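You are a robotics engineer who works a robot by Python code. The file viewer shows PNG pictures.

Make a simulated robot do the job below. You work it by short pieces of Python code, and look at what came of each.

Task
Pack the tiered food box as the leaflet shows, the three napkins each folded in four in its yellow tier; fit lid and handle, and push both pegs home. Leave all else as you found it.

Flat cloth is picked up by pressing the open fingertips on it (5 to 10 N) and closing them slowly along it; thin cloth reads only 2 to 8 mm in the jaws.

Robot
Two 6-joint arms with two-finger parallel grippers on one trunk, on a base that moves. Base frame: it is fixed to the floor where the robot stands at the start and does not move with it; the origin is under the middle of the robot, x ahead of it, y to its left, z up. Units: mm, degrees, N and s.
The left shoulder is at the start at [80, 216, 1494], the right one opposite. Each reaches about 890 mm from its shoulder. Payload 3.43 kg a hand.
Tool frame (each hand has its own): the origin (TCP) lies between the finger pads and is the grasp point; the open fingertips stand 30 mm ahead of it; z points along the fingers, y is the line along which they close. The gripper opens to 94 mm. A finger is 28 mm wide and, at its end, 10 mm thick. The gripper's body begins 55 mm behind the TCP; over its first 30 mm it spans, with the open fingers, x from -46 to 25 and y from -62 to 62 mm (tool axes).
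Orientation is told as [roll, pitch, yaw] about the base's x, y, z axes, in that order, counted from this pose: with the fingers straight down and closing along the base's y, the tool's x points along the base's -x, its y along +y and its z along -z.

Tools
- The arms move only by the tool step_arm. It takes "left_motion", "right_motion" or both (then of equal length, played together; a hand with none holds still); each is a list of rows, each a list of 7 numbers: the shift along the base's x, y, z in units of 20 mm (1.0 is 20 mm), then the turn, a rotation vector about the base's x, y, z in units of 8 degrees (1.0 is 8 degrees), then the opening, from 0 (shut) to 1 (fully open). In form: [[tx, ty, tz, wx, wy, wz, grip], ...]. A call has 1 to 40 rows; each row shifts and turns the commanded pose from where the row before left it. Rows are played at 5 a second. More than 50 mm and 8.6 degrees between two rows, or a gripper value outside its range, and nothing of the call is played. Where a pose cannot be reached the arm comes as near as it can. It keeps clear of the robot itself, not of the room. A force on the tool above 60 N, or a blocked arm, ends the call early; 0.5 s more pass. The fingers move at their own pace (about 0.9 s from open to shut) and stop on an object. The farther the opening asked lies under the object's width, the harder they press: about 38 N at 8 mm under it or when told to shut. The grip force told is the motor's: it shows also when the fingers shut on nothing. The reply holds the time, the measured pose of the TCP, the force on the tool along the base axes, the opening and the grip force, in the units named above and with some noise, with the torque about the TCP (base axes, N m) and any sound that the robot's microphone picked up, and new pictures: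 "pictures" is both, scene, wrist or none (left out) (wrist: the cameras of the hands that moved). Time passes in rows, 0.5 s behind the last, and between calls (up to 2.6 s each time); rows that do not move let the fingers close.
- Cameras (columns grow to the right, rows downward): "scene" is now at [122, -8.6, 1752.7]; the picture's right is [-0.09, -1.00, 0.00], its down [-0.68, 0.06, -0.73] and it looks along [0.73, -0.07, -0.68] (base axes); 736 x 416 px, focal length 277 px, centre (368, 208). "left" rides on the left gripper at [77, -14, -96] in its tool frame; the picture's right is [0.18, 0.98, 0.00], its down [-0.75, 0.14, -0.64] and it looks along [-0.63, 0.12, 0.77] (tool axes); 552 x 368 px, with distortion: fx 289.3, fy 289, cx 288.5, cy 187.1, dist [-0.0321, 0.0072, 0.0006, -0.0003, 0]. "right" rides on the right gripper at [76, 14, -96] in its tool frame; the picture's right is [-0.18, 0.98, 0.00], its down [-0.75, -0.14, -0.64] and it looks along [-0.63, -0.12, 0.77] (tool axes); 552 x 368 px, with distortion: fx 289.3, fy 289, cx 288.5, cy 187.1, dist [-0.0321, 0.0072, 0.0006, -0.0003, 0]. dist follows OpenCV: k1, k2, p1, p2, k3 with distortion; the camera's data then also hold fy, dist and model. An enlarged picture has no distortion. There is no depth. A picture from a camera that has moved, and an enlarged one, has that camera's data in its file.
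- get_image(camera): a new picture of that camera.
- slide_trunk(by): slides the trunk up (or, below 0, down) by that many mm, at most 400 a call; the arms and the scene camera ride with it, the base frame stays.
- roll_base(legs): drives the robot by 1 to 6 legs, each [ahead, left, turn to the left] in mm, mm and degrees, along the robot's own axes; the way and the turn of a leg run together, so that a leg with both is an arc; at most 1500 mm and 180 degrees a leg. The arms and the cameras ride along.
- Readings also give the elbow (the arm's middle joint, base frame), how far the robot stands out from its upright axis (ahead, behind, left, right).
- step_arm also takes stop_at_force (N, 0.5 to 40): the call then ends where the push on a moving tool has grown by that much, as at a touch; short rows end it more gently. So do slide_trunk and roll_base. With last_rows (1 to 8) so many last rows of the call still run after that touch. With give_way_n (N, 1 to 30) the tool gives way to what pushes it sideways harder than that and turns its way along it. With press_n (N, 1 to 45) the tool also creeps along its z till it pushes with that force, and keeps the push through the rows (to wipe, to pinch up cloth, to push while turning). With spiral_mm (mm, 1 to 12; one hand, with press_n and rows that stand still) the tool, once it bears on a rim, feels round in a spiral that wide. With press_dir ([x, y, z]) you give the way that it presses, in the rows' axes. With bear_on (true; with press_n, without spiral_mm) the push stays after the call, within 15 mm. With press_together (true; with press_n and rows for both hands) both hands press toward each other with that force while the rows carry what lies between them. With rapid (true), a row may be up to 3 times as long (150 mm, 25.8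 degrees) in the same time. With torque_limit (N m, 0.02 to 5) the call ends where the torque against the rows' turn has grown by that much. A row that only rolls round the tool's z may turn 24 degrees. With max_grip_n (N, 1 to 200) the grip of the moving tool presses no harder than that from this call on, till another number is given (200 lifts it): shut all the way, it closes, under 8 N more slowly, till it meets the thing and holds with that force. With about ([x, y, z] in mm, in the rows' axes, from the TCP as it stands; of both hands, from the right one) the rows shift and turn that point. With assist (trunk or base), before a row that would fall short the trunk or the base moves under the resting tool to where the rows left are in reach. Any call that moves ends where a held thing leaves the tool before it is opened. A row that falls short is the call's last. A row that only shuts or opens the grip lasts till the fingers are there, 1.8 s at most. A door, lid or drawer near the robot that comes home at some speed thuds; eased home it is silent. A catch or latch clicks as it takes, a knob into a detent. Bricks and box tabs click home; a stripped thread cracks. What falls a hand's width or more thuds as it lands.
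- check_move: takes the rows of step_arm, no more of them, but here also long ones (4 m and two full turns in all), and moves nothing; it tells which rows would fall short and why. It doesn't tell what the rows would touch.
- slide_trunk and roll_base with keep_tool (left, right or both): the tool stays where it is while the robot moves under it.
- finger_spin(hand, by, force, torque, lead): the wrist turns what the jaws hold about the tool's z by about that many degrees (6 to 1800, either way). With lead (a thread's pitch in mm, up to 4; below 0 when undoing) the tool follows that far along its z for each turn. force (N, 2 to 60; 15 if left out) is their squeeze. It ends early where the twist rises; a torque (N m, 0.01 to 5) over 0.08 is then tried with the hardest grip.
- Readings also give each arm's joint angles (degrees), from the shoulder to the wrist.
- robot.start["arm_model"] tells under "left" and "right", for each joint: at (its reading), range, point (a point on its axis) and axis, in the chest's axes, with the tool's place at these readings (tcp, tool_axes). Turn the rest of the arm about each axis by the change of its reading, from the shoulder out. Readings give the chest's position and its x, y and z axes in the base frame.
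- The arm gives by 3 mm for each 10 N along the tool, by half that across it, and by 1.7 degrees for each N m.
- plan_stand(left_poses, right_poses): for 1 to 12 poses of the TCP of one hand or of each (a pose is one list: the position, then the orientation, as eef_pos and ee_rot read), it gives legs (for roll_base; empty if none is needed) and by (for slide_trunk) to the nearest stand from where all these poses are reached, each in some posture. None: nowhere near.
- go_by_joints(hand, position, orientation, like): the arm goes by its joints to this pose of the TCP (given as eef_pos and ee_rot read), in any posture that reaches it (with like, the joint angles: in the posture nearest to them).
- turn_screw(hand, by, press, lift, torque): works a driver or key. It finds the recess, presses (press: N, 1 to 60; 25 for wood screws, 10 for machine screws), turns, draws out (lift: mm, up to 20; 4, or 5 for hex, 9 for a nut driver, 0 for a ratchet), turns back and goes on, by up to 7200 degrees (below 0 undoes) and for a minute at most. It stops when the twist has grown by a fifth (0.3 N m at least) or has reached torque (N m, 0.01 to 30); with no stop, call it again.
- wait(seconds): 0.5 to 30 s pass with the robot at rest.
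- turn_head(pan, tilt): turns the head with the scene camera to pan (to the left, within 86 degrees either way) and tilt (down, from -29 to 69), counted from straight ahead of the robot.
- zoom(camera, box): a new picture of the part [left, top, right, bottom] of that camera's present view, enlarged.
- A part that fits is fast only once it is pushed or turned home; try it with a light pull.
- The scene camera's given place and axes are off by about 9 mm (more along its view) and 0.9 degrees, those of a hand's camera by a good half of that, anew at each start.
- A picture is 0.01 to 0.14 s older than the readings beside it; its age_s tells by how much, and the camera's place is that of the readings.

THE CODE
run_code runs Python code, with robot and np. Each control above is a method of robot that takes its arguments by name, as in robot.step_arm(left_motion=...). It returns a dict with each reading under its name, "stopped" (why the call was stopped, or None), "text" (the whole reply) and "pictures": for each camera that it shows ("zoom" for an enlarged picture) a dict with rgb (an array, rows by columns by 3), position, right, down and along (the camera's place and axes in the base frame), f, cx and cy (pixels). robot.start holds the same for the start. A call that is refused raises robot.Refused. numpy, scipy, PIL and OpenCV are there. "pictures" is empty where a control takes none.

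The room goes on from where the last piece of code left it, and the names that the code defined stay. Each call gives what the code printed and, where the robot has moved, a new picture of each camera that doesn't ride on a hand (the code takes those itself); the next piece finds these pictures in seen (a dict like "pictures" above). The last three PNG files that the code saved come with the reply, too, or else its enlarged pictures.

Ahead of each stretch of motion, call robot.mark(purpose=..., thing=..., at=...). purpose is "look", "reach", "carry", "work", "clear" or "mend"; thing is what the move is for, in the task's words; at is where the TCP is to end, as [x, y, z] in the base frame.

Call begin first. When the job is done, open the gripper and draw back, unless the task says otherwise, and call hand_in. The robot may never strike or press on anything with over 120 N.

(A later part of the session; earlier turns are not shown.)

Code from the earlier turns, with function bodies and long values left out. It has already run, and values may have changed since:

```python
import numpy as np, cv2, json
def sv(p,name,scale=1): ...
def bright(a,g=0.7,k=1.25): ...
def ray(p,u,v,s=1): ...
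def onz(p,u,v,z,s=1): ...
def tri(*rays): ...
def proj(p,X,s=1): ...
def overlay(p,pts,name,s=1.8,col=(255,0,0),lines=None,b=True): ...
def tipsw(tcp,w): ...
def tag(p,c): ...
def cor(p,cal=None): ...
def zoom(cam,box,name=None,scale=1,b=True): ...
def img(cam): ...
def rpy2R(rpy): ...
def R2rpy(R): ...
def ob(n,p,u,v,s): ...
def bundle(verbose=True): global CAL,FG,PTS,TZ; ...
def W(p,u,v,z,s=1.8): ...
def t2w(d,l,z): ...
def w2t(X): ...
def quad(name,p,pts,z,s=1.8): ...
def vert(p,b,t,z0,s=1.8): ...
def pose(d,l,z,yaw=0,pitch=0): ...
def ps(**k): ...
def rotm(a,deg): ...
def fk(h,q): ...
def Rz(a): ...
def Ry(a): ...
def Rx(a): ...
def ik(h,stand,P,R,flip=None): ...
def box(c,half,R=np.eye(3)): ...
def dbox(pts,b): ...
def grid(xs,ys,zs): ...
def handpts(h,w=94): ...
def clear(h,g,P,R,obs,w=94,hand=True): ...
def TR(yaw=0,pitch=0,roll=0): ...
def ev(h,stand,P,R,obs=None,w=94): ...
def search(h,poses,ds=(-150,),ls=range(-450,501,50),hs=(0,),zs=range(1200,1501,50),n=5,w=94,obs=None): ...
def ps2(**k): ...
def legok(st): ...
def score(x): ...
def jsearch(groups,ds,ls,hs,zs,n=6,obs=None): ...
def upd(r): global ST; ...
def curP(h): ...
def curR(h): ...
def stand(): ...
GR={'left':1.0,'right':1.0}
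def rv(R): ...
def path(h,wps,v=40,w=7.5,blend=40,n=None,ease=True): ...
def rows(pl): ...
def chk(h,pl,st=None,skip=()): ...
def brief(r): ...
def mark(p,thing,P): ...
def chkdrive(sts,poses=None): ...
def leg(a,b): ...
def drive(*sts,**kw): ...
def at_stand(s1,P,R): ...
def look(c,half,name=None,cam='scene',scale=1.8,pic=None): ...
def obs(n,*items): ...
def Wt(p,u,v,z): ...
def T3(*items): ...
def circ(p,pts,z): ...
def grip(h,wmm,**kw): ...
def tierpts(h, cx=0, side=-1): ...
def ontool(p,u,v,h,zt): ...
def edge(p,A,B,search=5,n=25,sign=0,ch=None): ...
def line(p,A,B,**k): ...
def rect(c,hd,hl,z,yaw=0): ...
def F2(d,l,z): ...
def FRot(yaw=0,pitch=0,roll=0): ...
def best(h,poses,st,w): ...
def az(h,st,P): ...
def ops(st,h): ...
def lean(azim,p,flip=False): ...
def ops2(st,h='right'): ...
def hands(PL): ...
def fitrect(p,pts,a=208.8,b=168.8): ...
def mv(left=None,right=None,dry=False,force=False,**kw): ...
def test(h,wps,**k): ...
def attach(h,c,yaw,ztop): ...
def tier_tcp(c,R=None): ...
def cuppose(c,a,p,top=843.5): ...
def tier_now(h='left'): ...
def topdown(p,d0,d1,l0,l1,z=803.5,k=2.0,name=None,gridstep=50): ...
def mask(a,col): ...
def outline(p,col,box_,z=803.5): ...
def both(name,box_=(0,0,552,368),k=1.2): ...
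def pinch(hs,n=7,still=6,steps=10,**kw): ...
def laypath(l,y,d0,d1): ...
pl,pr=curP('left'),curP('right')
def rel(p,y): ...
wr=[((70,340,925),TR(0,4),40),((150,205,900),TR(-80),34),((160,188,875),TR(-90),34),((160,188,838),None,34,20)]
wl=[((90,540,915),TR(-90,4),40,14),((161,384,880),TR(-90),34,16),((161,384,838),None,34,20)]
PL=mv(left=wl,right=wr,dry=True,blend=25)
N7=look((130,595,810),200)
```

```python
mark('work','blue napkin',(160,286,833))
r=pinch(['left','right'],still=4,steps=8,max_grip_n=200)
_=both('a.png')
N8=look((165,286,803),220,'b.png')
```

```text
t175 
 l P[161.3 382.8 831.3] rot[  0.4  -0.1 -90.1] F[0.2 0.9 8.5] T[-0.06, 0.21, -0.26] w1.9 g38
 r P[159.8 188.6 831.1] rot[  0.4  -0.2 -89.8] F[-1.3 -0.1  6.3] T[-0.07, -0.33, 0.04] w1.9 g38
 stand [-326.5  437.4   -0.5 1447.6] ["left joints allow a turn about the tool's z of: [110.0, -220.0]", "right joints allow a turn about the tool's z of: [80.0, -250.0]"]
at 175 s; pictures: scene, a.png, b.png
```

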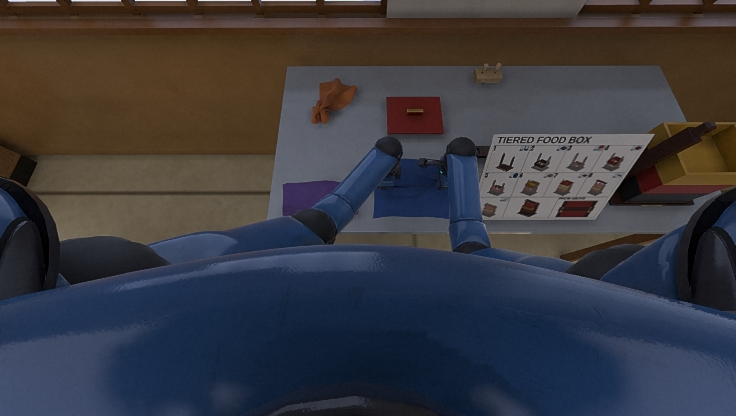

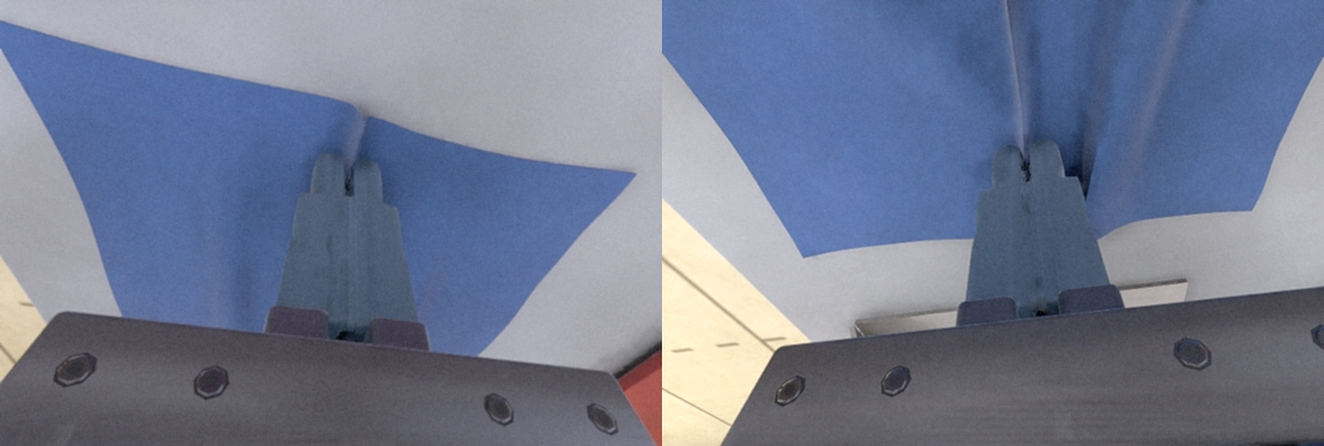

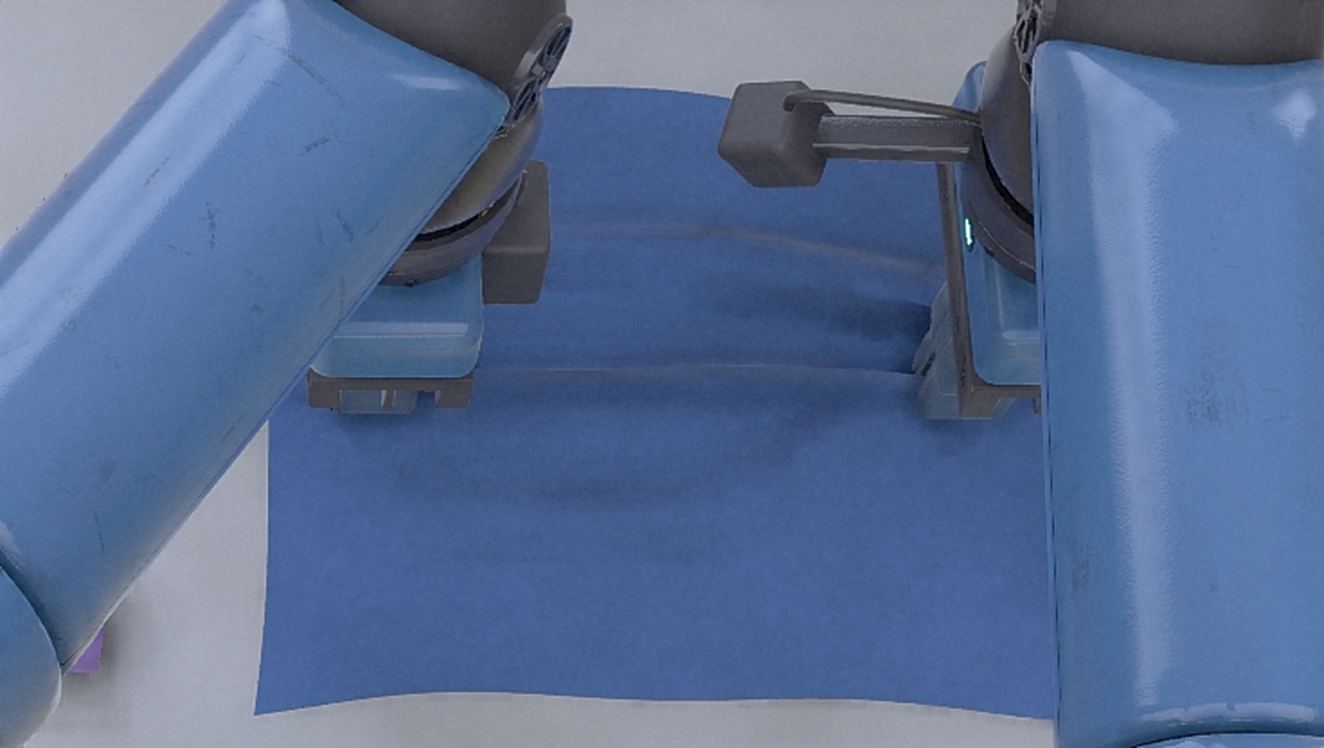

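```python
pl,pr=curP('left'),curP('right')
r=mv(left=[(pl+[0,0,8],None,0,5),((185,391,925),None,0),((240,395,968),None,0)],right=[(pr+[0,0,8],None,0,5),((184,196,925),None,0),((239,199,968),None,0)],v=18,quiet=True,blend=20)
_=both('a.png')
N9=look((220,296,860),220,'b.png')
```

```text
t178 
 l P[240.2 395.2 963.8] rot[  0.1  -0.2 -90.1] F[-0.4 -1.3 -1.6] T[-0.23, -0.0, -0.26] w1.9 g38
 r P[239.2 199.3 965.2] rot[  0.1   0.  -89.8] F[-0.4  0.8 -1.9] T[0.19, -0.2, 0.0] w1.9 g38
 stand [-324.2  436.9   -0.5 1447.5] ["left joints allow a turn about the tool's z of: [110.0, -230.0]", "right joints allow a turn about the tool's z of: [80.0, -260.0]"]
at 179 s; pictures: scene, a.png, b.png
```

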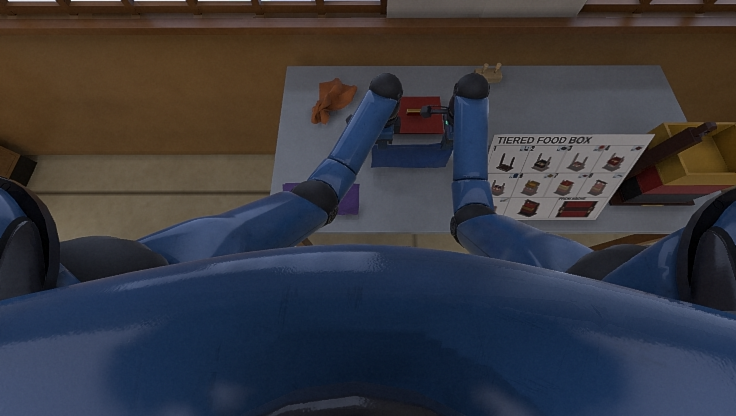

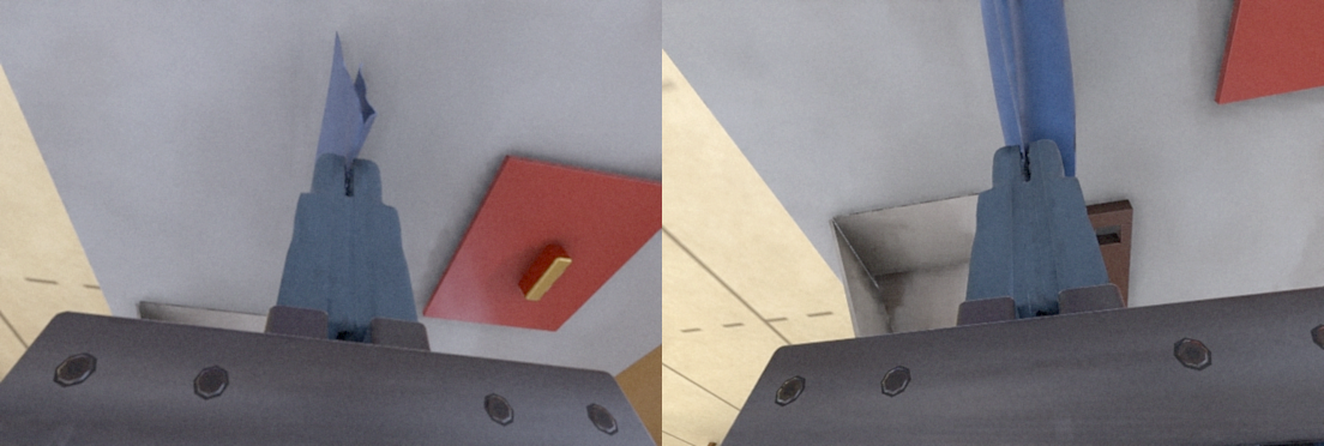

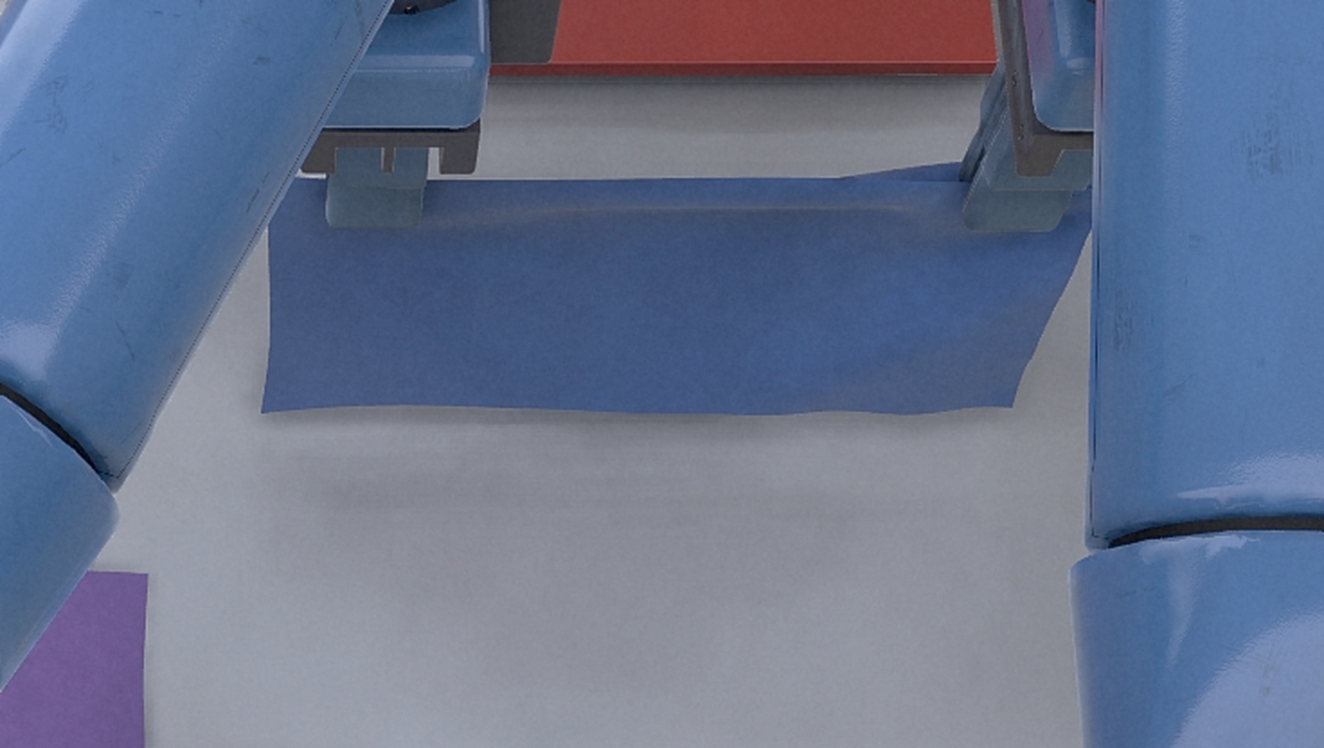

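```python
def laypath(l,y,d0,d1):
    return [((d0-15,l,935),TR(y),None),((d0-75,l,878),TR(y,10),None),((d1+35,l,845),TR(y,26),None),((d1,l,837),TR(y,30),None,10)]
r=mv(left=laypath(395,-90,240,66),right=laypath(199,-90,239,65),v=15,blend=20)
_=both('a.png')
N10=look((140,296,810),200,'b.png')
```

```text
left rows 18 clear (26, 'table', 18) margin 17 D 614 qend [-51.0, -3.0, 0.0, 87.0, -25.0, -66.0, -32.0]
right rows 18 clear (26, 'table', 18) margin 10 D 561 qend [5.0, -22.0, 0.0, 103.0, 4.0, -52.0, 83.0]
t183 
 l P[ 65.6 395.2 836.9] rot[ 29.7   0.1 -90. ] F[ 2.5 -1.9 -0.5] T[-0.19, 0.17, -0.34] w1.9 g38
 r P[ 65.  199.4 836.7] rot[ 29.8   0.2 -90.2] F[-0.9  4.6 -2.6] T[-0.22, -0.35, 0.12] w1.9 g38
 stand [-324.5  436.9   -0.5 1447.5] ["left joints allow a turn about the tool's z of: [140.0, -200.0]", "right joints allow a turn about the tool's z of: [90.0, -250.0]"]
at 183 s; pictures: scene, a.png, b.png
```

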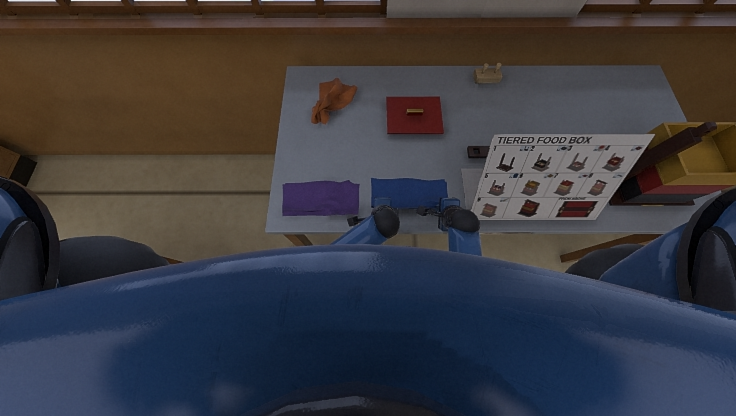

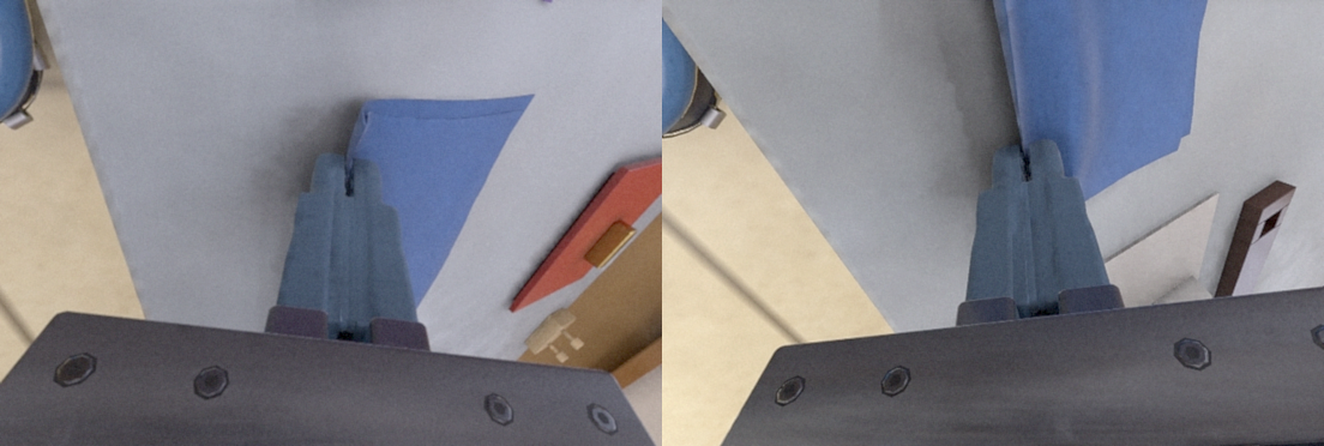

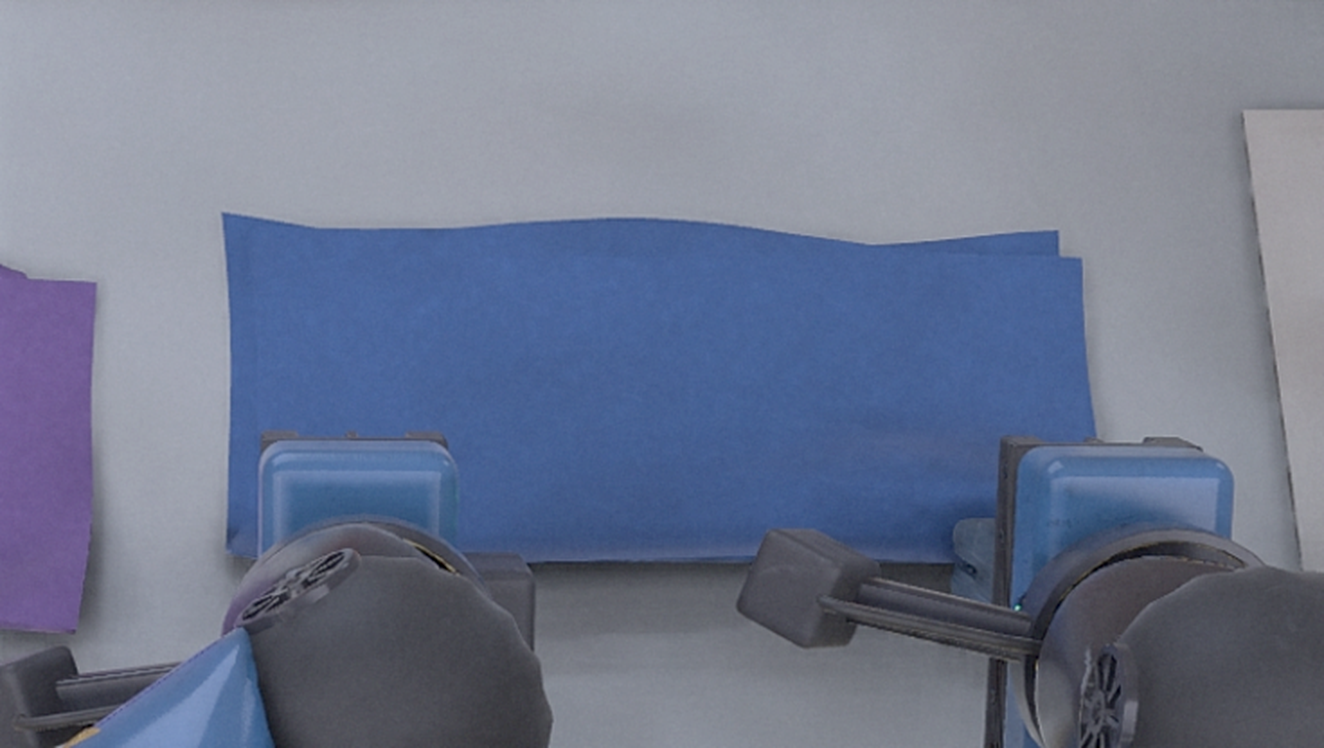

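```python
N11=look((120,595,810),200); topdown(N11,10,220,430,770,k=3.5,name='a.png'); _=outline(N11,'purple',(10,230,440,770))
mark('clear','blue napkin',(30,296,900))
pl,pr=curP('left'),curP('right')
def rel(p,y): return [(p+[0,0,2],None,10,1),(p+[-3,0,6],TR(y,28),24,2),(p+[-24,0,22],TR(y,20),34,8),(p+[-35,0,60],TR(y,12),40,20)]
r=mv(left=rel(pl,-90),right=rel(pr,-90),blend=3,quiet=True)
N12=look((120,296,810),200); topdown(N12,10,220,130,470,k=3.5,name='b.png')
_=both('c.png')
```

```text
purple area 32213.5 centre [118.3 599.3] corners NL,NR,FR,FL [[54.0, 722.0], [60.0, 472.0], [173.0, 468.0], [170.0, 736.0]]
t186 
 l P[ 30.3 396.  896.8] rot[ 12.3   0.1 -89.9] F[ 0.5 -0.6  0.5] T[-0.03, 0.16, -0.27] w40.0 g0
 r P[ 29.2 198.9 897.2] rot[ 12.2   0.  -90.1] F[ 1.6  0.4 -2.8] T[-0.08, 0.16, -0.12] w40.0 g0
 stand [-324.7  436.8   -0.5 1447.5] ["left joints allow a turn about the tool's z of: [130.0, -210.0]", "right joints allow a turn about the tool's z of: [80.0, -250.0]"]
at 186 s; pictures: scene, a.png, b.png, c.png
```

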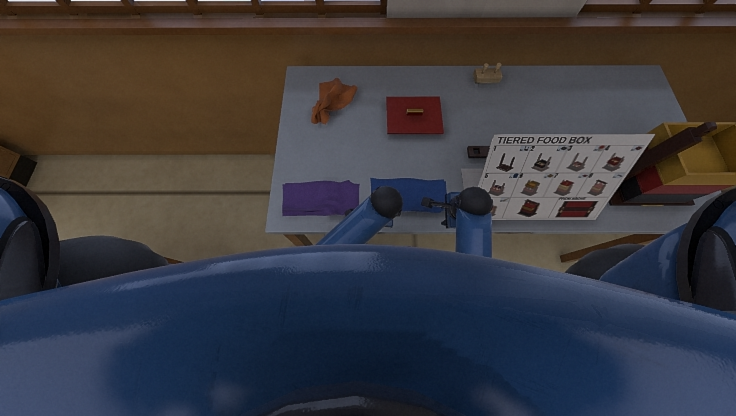

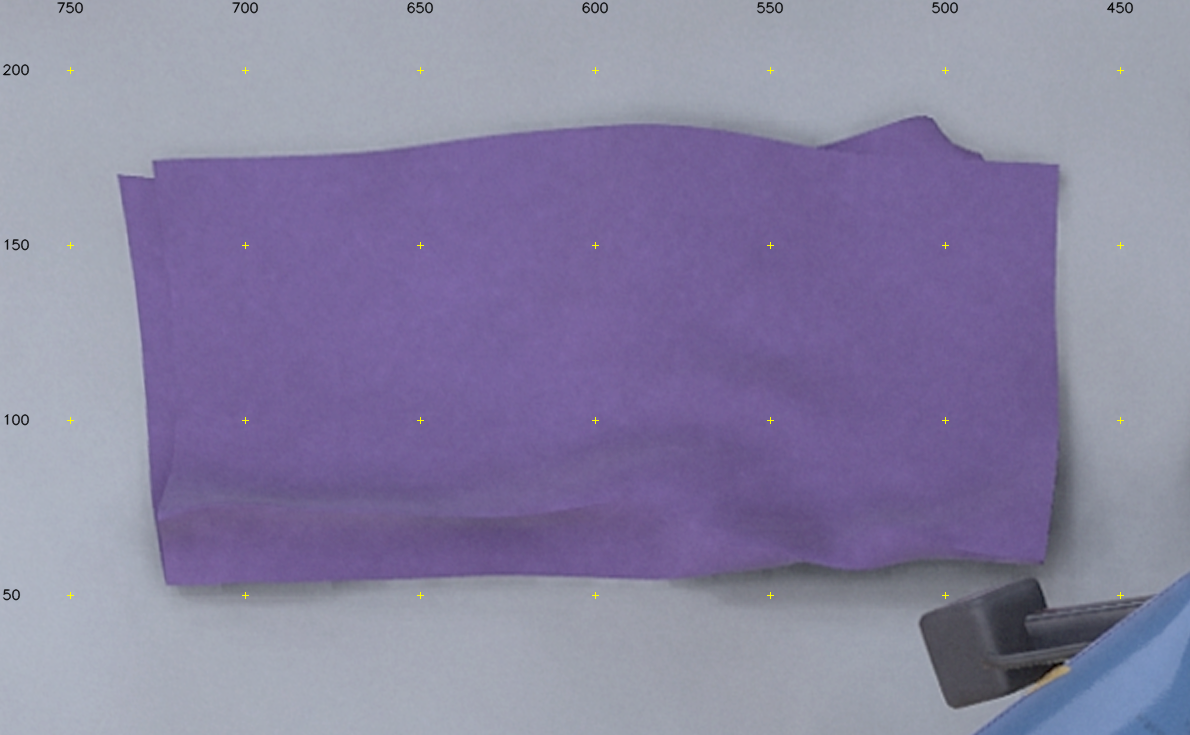

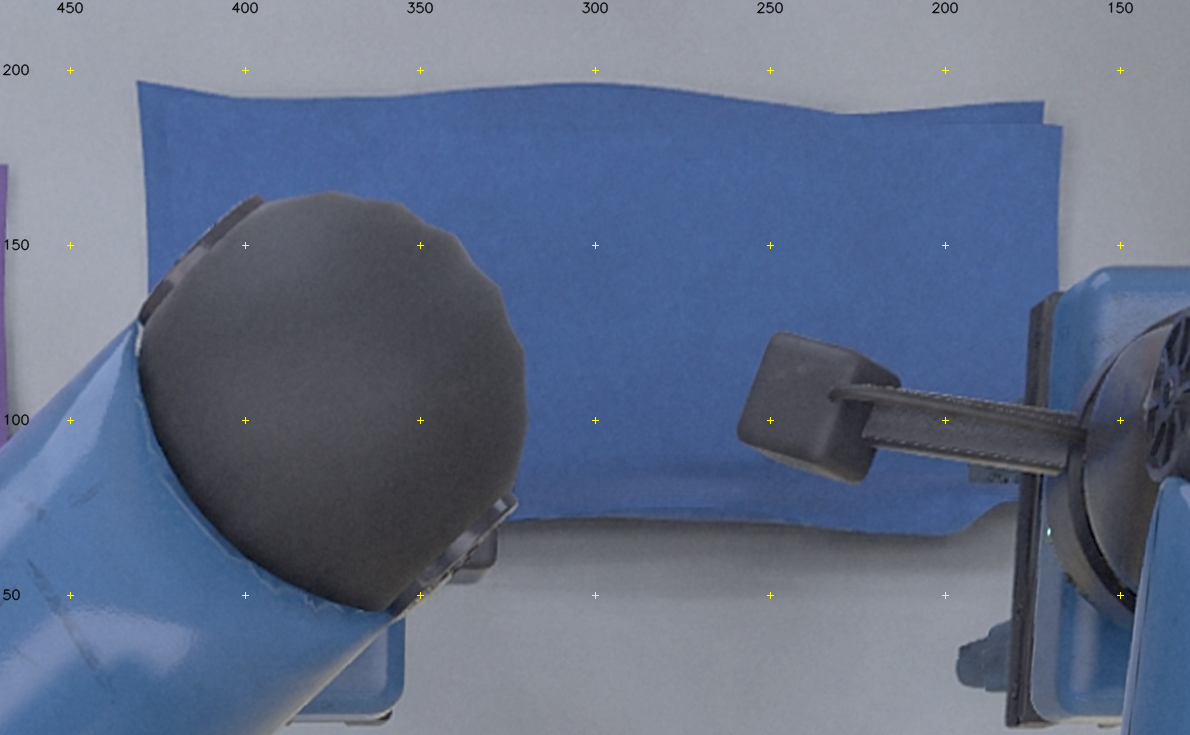

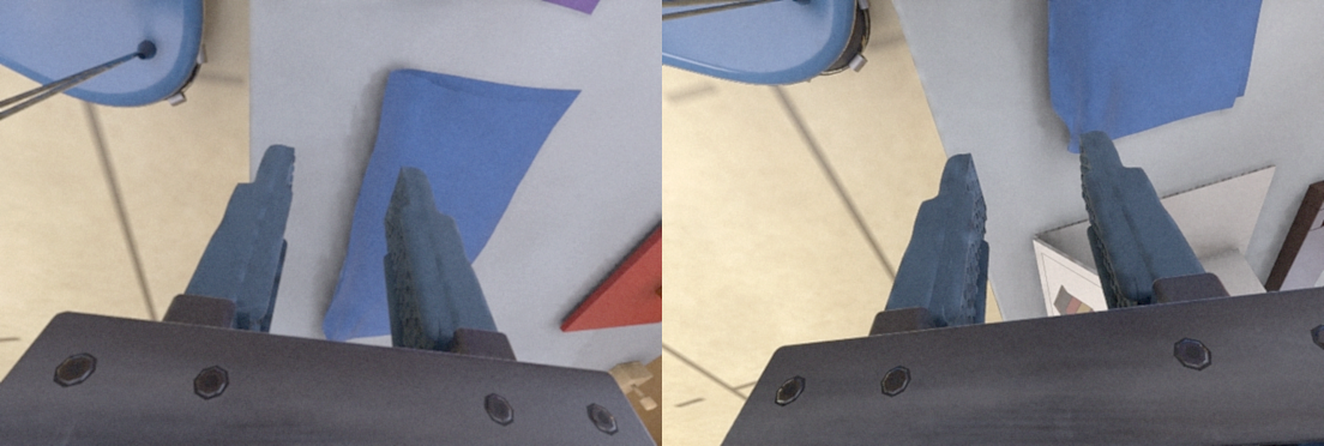

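```python
wl=[((90,540,900),TR(-20,3),42),((118,597,870),TR(0),42),((118,597,841),None,42,15)]
wr=[((95,265,900),TR(-20,3),42),((131,297,870),TR(0),42),((131,297,841),None,42,15)]
mark('reach','blue napkin',(131,297,833))
r=mv(left=wl,right=wr,blend=20)
_=both('a.png')
N13=look((120,296,810),200); topdown(N13,10,220,130,470,k=3.5,name='b.png')
```

```text
left rows 16 clear (38, 'table', 16) margin 18 D 543 qend [-8.0, 2.0, 0.0, 88.0, 0.0, -89.0, 9.0]
right rows 16 clear (38, 'table', 16) margin 18 D 557 qend [-12.0, 5.0, 0.0, 84.0, -0.0, -89.0, 11.0]
t190 
 l P[118.5 597.2 840.6] rot[-0.   0.1  0.2] F[-0.3 -0.9 -0.7] T[0.06, -0.07, -0.11] w42.9 g0
 r P[131.  297.6 840.7] rot[-0.   0.1  0.2] F[0.7 1.1 1.4] T[-0.21, 0.02, 0.12] w40.0 g0
 stand [-324.4  437.    -0.5 1447.5] ["left joints allow a turn about the tool's z of: [180.0, -160.0]", "right joints allow a turn about the tool's z of: [160.0, -180.0]"]
at 190 s; pictures: scene, a.png, b.png
```

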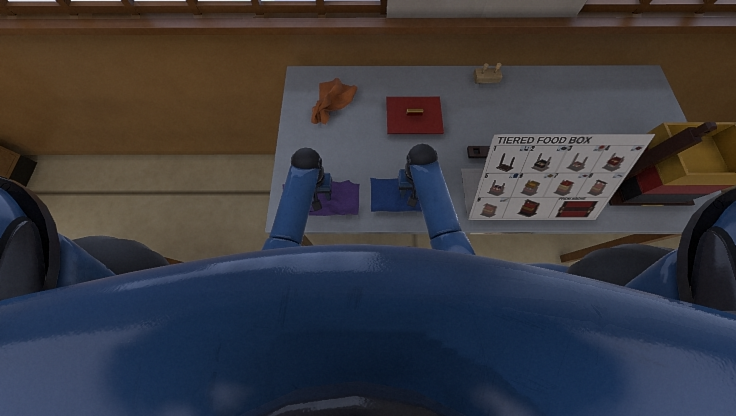

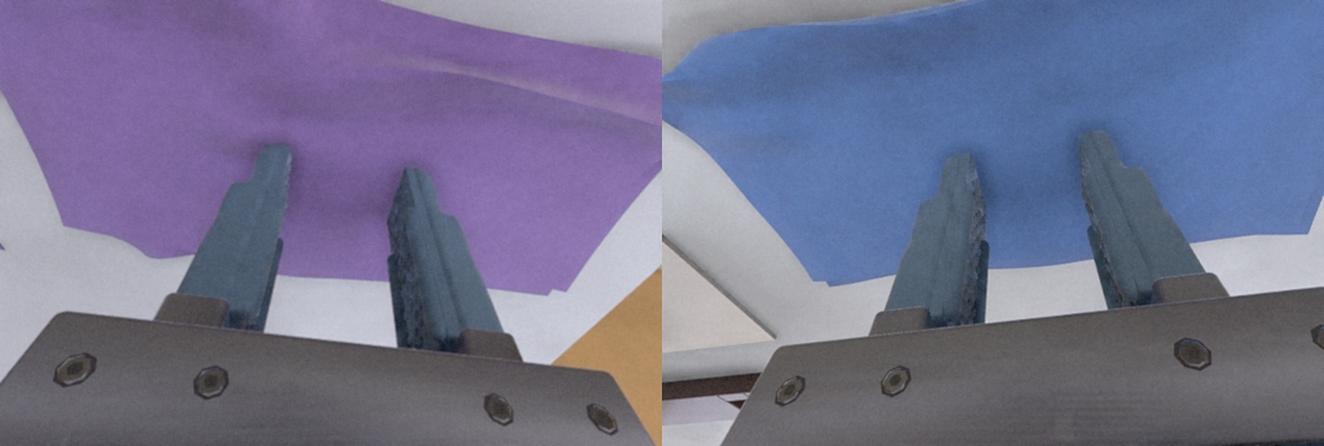

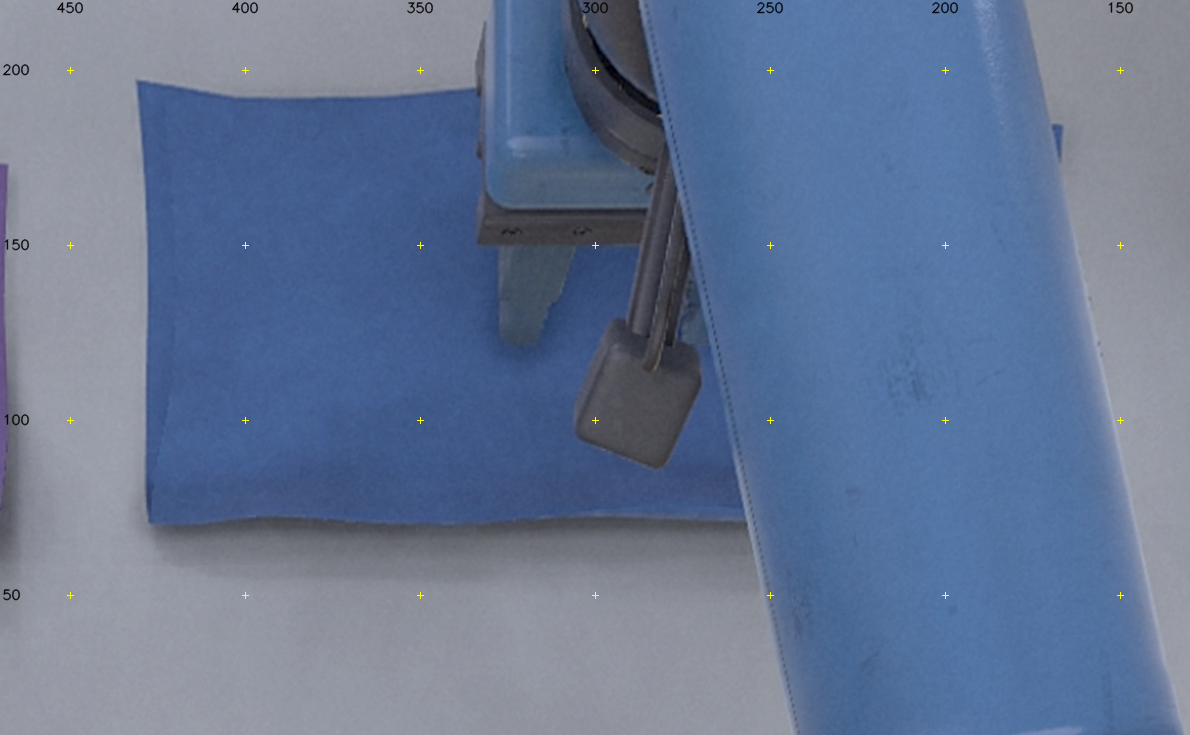

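```python
mark('work','blue napkin',(131,297,833))
r=pinch(['right'],n=8,still=5,steps=9)
b=zoom('right',[0,0,552,368],'a.png',2.2)
N14=look((120,296,810),200); topdown(N14,10,220,130,470,k=3.5,name='b.png')
```

```text
t194 
 l P[117.8 597.2 841. ] rot[0.  0.  0.2] F[-0.2 -0.5  0. ] T[-0.0, -0.06, -0.12] w42.9 g0
 r P[131.7 297.3 831.3] rot[-0.1 -0.2  0.1] F[-0.3 -0.5 10.1] T[-0.11, 0.05, 0.08] w1.9 g38
 stand [-325.3  437.1   -0.5 1447.6] ["right joints allow a turn about the tool's z of: [160.0, -180.0]"]
at 194 s; pictures: scene, a.png, b.png
```

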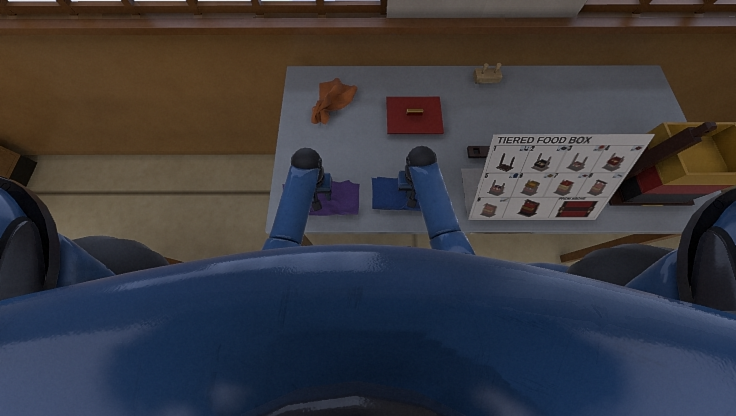

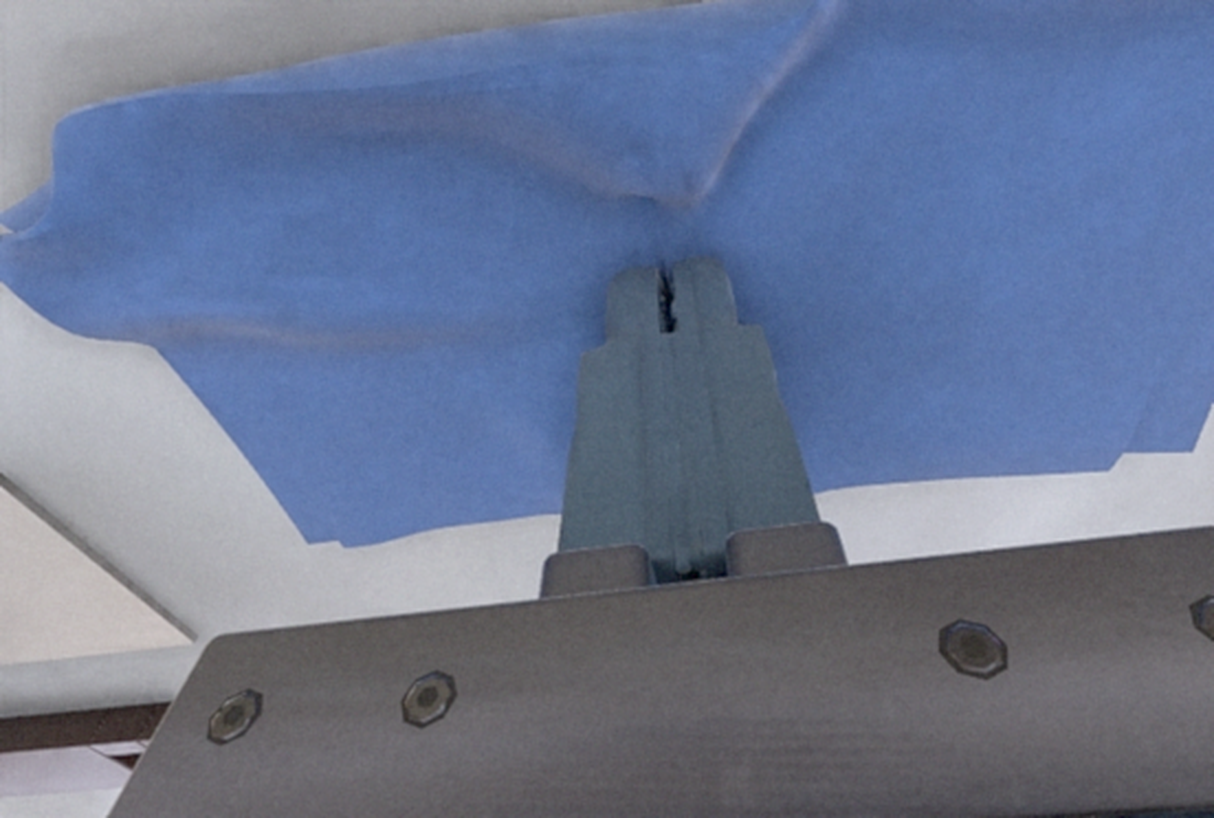

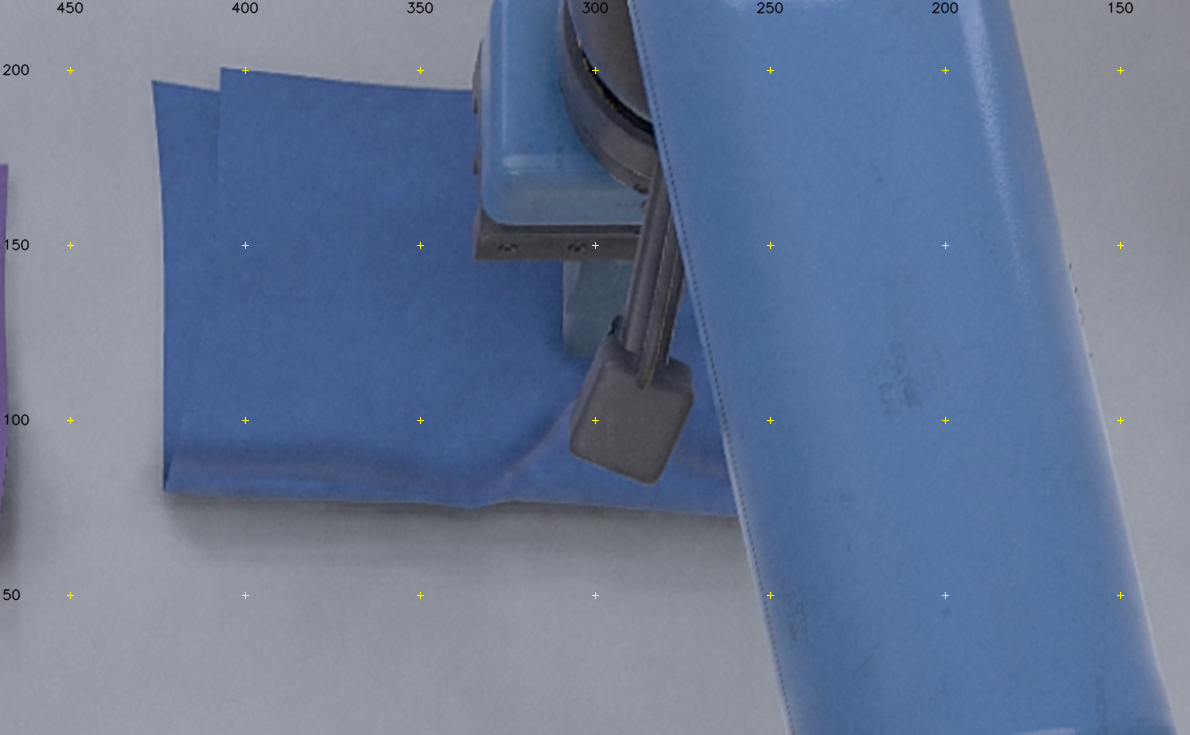

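```python
for nm,uv in[('R top',(307,543)),('R bot',(345,547)),('L top',(1110,471)),('L bot',(1193,451))]: print(nm,w2t(W(b,*uv,803.5,2.2)))
pr=curP('right')
r=mv(right=[(pr+[0,0,40],None,0)],v=8,quiet=True)
b=zoom('right',[0,0,552,368],'a.png',2.2)
N15=look((130,296,810),160,'b.png')
```

```text
R top [187.8 178.1 803.5]
R bot [191.6 188.4 803.5]
L top [198.3 405.7 803.5]
L bot [194.3 424.6 803.5]
t195 
 l P[118.3 597.1 840.7] rot[-0.   0.1  0.2] F[-0.4  0.1 -1.2] T[-0.08, -0.04, -0.06] w42.9 g0
 r P[130.6 297.1 868.6] rot[-0.1 -0.2  0.1] F[-0.2 -0.4  0.5] T[-0.21, -0.25, 0.02] w1.9 g38
 stand [-324.4  437.    -0.5 1447.5] ["right joints allow a turn about the tool's z of: [160.0, -180.0]"]
at 195 s; pictures: scene, a.png, b.png
```

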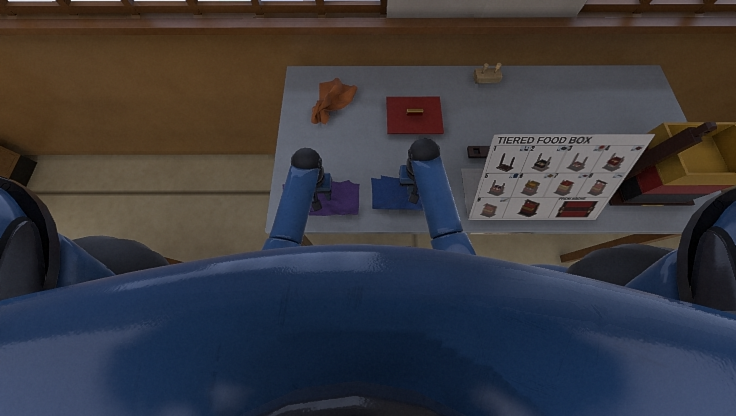

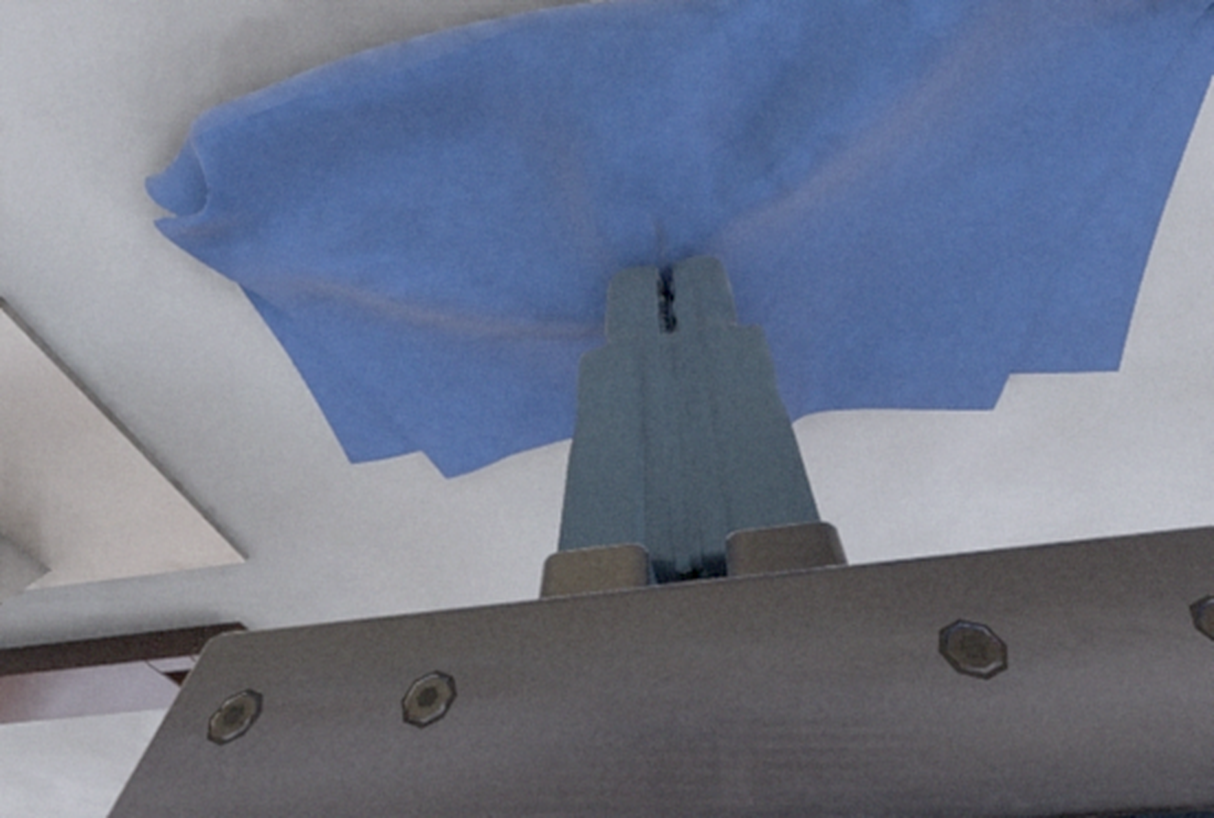

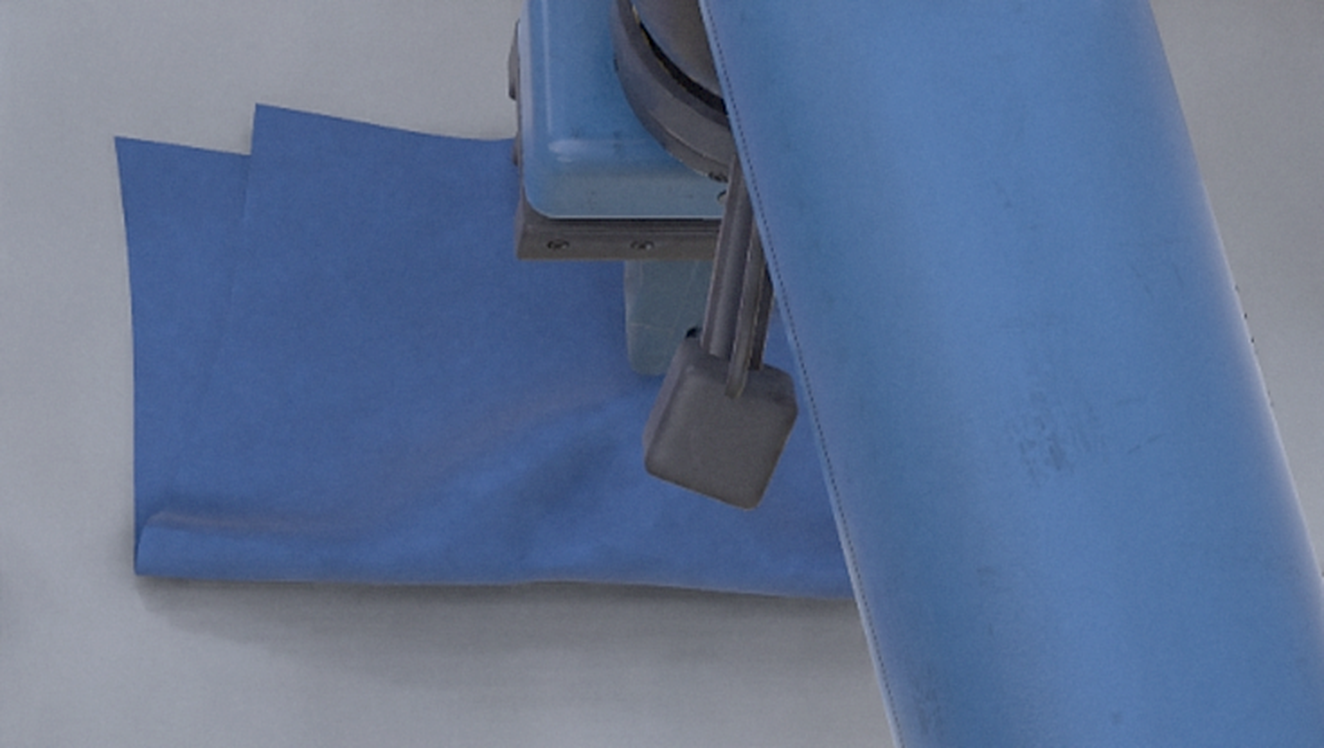

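```python
mark('mend','blue napkin',(131,297,832))
r=mv(right=[((131,297.2,834),None,0)],v=7,quiet=True)
g=list(np.linspace(0,70/94,13)[1:])
r=upd(robot.step_arm(right_motion=[[0,0,0,0,0,0,float(x)] for x in [0]*3+g+[g[-1]]*2],press_n=4)); GR['right']=g[-1]; brief(r)
b=zoom('right',[0,0,552,368],'a.png',2.2)
N16=look((120,296,810),200); topdown(N16,10,220,130,470,k=3.5,name='b.png')
```

```text
t197 
 l P[118.3 597.1 840.7] rot[-0.   0.1  0.2] F[-0.2  0.  -1.3] T[-0.09, -0.02, -0.06] w42.9 g0
 r P[131.9 297.2 834.3] rot[-0.1 -0.2  0.1] F[-1.3  0.6  2.2] T[-0.21, -0.27, 0.16] w1.9 g38
 stand [-324.4  437.    -0.5 1447.5] ["right joints allow a turn about the tool's z of: [160.0, -180.0]"]
t213 
 l P[118.  597.1 840.9] rot[0.  0.  0.2] F[-0.   0.8 -1.4] T[-0.18, -0.02, -0.08] w42.9 g0
 r P[131.8 296.9 831.5] rot[ 0.  -0.2  0.1] F[-1.4 -0.3  4.1] T[-0.07, -0.24, 0.07] w70.3 g0
 stand [-324.9  437.    -0.5 1447.5] ["right joints allow a turn about the tool's z of: [160.0, -180.0]"]
at 213 s; pictures: scene, a.png, b.png
```

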